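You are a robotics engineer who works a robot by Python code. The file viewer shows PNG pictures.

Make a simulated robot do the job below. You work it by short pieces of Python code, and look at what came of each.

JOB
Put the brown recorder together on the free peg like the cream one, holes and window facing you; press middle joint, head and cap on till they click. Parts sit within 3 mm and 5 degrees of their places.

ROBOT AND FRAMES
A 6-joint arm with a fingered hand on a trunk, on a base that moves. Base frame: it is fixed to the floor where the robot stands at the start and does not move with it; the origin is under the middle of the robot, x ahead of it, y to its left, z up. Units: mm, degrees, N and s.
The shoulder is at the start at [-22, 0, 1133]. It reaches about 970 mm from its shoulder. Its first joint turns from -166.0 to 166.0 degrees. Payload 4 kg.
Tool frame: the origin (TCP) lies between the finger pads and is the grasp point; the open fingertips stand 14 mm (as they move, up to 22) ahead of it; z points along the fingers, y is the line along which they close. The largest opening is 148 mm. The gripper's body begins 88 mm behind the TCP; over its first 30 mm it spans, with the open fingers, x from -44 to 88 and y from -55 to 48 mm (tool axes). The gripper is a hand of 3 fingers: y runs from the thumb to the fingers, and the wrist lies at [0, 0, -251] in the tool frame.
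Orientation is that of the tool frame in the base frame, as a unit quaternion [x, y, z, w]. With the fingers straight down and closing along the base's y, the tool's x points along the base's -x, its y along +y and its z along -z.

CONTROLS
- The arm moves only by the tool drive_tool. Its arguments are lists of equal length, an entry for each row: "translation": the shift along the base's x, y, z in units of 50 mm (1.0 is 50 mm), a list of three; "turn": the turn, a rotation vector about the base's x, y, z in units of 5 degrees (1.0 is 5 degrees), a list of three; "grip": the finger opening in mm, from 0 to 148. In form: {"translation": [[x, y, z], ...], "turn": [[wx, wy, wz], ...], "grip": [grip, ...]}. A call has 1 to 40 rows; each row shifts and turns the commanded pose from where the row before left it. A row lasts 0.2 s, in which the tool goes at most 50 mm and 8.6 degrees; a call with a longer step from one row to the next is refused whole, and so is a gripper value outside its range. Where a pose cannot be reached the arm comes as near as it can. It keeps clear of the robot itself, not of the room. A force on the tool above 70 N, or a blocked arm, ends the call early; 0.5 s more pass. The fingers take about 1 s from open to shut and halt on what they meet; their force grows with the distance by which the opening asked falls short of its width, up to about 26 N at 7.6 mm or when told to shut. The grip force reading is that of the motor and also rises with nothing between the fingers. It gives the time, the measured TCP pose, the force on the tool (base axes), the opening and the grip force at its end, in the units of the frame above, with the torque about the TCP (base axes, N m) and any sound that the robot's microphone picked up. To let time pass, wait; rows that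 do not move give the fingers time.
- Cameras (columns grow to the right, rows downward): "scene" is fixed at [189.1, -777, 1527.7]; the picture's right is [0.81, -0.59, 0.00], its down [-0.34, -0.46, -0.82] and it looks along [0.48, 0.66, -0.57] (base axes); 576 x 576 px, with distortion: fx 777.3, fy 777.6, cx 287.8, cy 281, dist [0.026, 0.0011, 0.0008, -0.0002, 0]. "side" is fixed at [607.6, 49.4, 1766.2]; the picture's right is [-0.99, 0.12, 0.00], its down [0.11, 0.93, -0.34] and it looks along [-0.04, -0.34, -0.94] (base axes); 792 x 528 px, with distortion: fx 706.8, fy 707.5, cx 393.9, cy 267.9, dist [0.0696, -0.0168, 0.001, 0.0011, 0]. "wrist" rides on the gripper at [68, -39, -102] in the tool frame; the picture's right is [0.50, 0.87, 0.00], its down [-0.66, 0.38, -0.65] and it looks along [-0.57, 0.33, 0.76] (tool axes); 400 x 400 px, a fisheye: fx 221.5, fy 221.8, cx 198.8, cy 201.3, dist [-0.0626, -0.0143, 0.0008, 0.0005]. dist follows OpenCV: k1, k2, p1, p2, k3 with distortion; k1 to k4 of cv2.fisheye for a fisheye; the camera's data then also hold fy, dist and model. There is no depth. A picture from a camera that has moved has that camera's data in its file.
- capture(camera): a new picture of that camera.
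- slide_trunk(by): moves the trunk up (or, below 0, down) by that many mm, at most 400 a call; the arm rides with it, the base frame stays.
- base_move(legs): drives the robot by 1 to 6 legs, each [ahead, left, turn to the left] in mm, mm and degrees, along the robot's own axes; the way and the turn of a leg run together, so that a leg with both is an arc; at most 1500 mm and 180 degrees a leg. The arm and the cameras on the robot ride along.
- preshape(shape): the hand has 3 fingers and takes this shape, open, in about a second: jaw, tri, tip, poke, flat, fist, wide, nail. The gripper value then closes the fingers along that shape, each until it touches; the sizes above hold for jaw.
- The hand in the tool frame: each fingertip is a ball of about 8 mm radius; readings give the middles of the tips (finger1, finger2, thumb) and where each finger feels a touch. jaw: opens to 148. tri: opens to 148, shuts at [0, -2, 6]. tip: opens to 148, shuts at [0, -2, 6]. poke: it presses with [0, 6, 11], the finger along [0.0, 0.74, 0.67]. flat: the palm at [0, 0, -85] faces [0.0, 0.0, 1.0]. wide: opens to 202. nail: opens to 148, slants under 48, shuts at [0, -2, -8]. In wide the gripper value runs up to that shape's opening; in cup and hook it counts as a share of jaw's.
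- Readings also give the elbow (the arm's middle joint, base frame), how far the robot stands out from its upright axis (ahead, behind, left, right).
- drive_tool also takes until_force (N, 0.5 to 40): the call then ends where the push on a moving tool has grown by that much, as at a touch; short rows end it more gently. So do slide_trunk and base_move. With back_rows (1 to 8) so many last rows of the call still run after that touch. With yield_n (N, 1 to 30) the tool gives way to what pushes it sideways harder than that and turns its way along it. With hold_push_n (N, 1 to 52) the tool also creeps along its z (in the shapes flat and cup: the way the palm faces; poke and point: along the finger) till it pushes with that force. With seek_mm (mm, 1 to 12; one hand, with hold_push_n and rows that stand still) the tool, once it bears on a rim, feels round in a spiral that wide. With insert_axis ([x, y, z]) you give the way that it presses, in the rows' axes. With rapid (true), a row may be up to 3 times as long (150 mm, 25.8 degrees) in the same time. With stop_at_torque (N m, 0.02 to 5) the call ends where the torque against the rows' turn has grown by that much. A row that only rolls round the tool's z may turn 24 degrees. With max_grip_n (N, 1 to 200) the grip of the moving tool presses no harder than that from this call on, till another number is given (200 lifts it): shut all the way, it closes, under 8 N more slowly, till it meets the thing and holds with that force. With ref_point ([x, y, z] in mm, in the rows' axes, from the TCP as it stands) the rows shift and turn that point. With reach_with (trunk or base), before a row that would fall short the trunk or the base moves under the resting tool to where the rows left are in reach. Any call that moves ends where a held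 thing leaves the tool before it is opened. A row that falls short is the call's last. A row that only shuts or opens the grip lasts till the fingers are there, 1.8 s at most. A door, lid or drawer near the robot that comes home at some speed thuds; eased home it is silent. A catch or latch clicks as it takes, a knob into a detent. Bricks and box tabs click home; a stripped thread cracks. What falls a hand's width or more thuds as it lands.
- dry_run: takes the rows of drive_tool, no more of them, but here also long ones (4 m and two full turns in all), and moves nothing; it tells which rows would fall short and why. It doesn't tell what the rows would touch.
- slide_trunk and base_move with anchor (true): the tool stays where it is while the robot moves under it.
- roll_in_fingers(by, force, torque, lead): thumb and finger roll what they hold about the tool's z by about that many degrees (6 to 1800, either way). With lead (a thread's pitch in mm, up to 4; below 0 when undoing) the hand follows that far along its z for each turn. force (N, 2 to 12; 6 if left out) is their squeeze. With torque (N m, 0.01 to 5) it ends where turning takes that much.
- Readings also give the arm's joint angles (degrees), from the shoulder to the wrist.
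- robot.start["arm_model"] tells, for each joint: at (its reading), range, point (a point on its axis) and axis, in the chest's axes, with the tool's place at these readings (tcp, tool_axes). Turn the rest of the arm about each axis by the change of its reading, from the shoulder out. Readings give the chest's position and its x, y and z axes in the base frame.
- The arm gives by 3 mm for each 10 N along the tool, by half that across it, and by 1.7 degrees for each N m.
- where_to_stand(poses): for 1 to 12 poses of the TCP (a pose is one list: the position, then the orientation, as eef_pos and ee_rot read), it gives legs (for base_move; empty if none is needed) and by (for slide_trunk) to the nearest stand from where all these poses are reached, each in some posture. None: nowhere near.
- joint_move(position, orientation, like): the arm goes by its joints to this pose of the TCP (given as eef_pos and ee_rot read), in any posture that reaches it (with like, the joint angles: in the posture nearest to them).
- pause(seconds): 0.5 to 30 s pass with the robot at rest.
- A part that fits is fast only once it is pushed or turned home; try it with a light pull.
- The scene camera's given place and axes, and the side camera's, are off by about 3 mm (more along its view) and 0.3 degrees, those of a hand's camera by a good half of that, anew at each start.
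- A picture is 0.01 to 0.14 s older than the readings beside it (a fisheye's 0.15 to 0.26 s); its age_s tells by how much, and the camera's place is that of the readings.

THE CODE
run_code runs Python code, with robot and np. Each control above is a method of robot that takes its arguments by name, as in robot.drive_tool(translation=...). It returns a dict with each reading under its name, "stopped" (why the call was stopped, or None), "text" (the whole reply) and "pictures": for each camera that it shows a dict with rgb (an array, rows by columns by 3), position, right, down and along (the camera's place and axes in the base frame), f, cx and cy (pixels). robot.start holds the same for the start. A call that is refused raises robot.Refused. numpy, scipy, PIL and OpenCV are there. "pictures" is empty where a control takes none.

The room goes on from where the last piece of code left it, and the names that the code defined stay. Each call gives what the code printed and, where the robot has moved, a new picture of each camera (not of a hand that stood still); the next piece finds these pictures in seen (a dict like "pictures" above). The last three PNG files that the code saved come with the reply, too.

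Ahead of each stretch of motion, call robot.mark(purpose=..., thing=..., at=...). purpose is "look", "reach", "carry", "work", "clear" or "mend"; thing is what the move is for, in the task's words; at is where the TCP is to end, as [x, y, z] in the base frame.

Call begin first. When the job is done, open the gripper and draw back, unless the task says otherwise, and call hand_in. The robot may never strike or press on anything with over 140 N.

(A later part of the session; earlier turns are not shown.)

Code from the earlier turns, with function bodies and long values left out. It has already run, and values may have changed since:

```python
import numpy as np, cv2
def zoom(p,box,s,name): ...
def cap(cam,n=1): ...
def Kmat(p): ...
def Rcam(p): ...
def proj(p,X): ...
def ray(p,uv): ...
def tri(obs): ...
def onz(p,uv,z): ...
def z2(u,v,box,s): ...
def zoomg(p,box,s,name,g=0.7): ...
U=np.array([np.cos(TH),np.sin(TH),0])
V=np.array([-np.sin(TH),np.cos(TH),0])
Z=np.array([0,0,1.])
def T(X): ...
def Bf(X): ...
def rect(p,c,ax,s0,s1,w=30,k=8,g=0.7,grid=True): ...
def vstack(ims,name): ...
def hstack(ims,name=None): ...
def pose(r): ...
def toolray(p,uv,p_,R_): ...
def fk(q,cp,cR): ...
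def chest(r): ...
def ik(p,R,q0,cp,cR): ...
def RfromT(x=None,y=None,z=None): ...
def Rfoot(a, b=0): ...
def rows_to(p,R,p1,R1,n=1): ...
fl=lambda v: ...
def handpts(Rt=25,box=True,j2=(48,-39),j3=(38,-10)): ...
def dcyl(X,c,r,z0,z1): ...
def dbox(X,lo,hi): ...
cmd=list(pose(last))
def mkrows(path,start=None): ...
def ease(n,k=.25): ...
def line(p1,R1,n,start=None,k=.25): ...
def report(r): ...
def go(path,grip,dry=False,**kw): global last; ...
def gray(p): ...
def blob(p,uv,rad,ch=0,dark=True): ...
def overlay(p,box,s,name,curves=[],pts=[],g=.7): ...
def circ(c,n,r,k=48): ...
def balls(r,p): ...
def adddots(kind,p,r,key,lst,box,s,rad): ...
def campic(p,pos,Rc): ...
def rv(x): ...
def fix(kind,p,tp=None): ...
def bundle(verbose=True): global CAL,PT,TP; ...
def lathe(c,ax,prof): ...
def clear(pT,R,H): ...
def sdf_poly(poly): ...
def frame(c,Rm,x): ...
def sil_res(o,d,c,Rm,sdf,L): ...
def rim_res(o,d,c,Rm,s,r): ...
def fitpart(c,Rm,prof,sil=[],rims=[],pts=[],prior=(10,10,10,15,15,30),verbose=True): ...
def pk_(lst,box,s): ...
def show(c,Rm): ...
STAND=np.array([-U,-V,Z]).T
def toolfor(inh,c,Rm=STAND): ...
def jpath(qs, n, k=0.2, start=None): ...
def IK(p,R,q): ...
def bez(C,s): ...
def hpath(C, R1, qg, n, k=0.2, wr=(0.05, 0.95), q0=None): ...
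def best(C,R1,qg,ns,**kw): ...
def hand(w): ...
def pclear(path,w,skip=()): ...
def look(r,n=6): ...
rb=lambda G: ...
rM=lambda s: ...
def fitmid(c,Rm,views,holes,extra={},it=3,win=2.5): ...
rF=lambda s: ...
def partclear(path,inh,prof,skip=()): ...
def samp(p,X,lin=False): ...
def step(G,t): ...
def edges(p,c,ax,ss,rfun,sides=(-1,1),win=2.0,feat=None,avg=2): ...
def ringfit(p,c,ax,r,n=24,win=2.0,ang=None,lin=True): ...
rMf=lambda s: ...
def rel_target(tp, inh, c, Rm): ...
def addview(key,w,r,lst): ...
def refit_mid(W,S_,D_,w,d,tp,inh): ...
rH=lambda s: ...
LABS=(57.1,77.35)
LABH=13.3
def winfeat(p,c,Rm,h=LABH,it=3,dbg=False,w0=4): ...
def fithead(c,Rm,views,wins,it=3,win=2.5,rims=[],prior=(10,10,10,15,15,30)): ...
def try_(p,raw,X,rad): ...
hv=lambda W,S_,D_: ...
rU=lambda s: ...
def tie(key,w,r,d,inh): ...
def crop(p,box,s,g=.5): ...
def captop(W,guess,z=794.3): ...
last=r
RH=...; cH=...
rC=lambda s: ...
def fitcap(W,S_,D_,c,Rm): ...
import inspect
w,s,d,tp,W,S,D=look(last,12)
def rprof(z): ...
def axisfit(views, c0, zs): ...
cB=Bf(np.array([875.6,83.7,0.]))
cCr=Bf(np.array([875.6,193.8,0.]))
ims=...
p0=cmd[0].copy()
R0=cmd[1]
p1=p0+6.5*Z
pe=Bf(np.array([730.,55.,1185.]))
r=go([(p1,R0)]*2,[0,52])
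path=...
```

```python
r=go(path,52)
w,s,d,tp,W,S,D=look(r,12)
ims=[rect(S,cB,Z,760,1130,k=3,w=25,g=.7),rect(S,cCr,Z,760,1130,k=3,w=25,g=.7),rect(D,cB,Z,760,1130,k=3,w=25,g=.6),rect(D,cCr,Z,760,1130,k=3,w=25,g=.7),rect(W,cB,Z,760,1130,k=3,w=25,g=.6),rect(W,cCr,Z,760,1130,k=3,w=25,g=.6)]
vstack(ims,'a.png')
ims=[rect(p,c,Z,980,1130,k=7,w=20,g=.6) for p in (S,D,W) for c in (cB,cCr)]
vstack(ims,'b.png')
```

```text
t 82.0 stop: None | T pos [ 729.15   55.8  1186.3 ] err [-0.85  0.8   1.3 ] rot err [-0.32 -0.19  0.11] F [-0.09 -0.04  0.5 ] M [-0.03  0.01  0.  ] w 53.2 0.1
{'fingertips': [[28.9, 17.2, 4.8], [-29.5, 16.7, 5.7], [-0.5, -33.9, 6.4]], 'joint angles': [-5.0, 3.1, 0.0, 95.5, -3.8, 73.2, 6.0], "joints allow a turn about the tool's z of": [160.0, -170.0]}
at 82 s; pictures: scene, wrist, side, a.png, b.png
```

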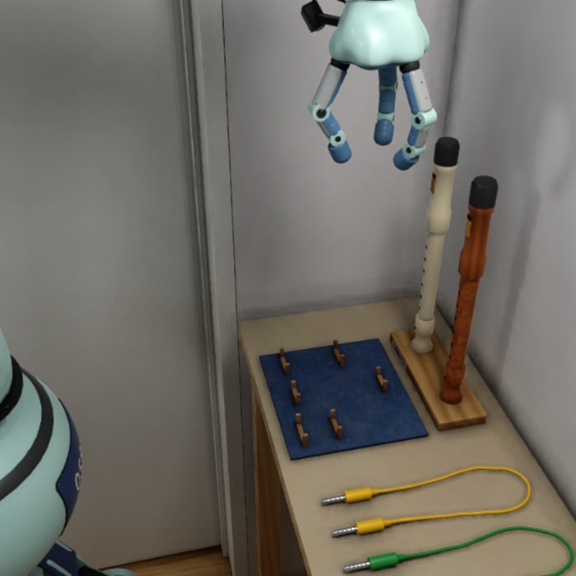

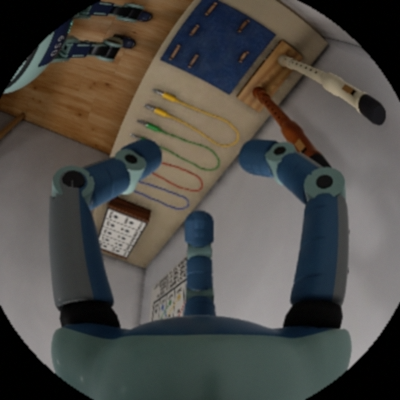

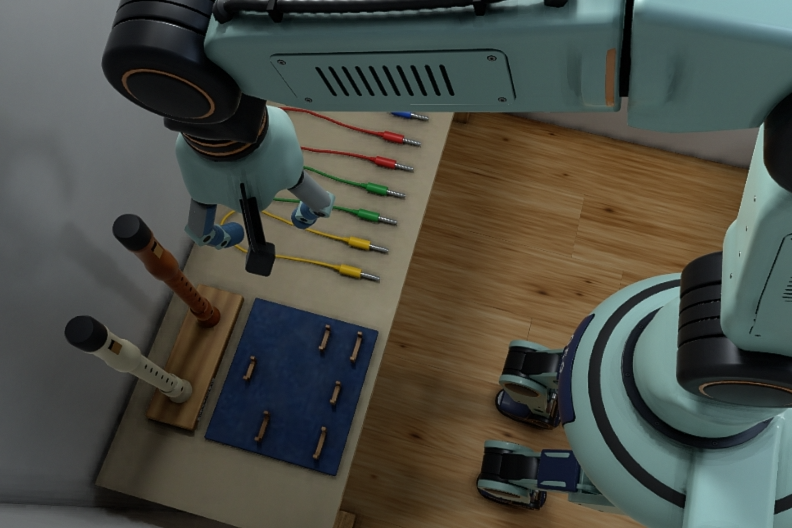

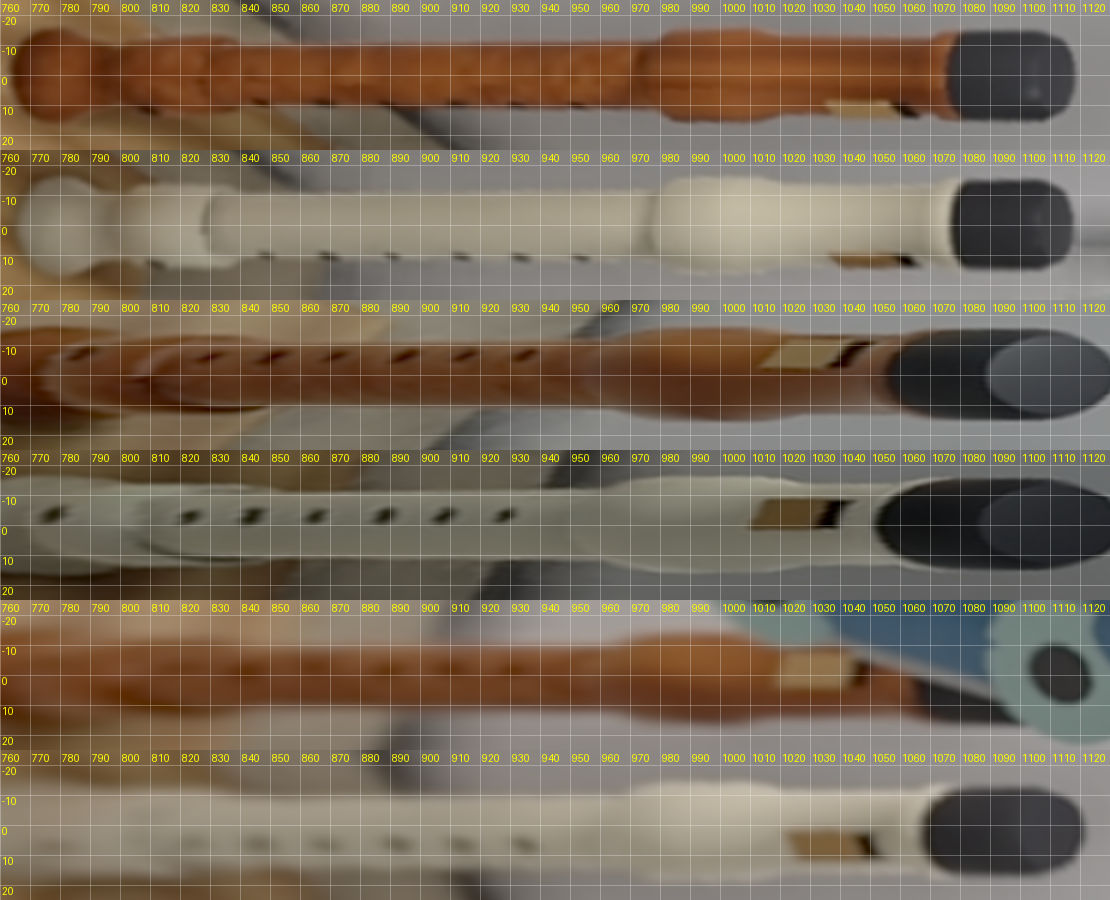

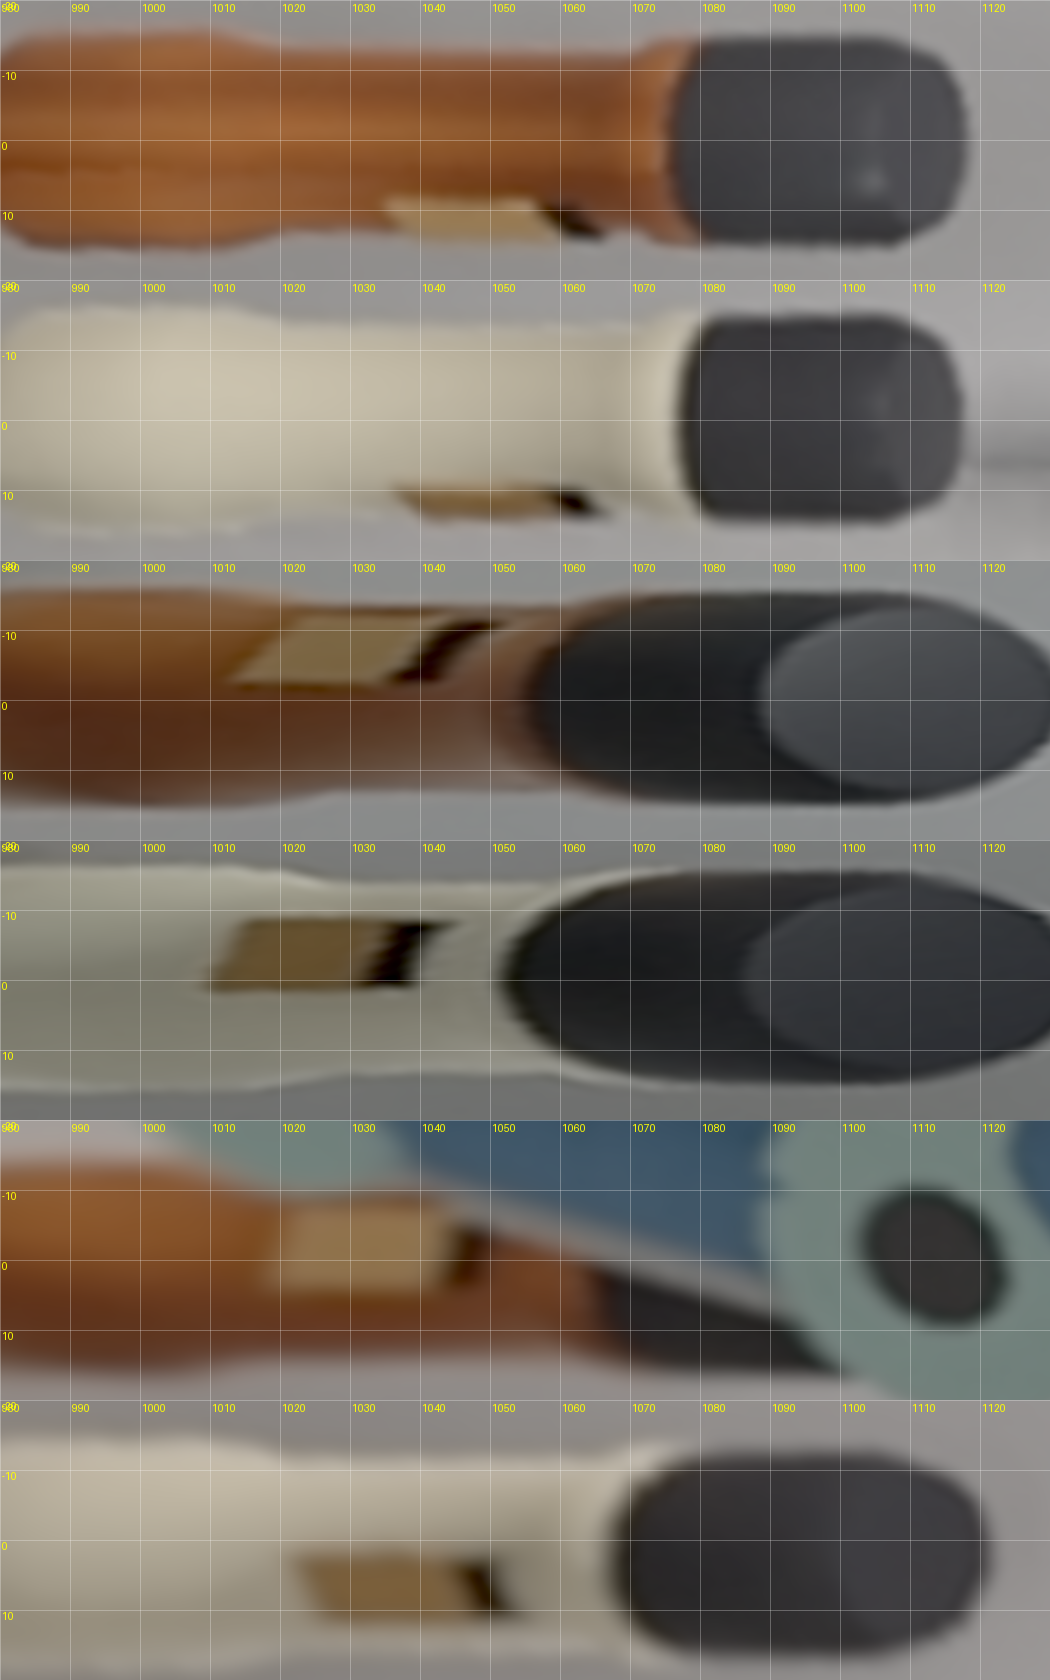

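Request:
hand_in()

```text
Handed in.
```

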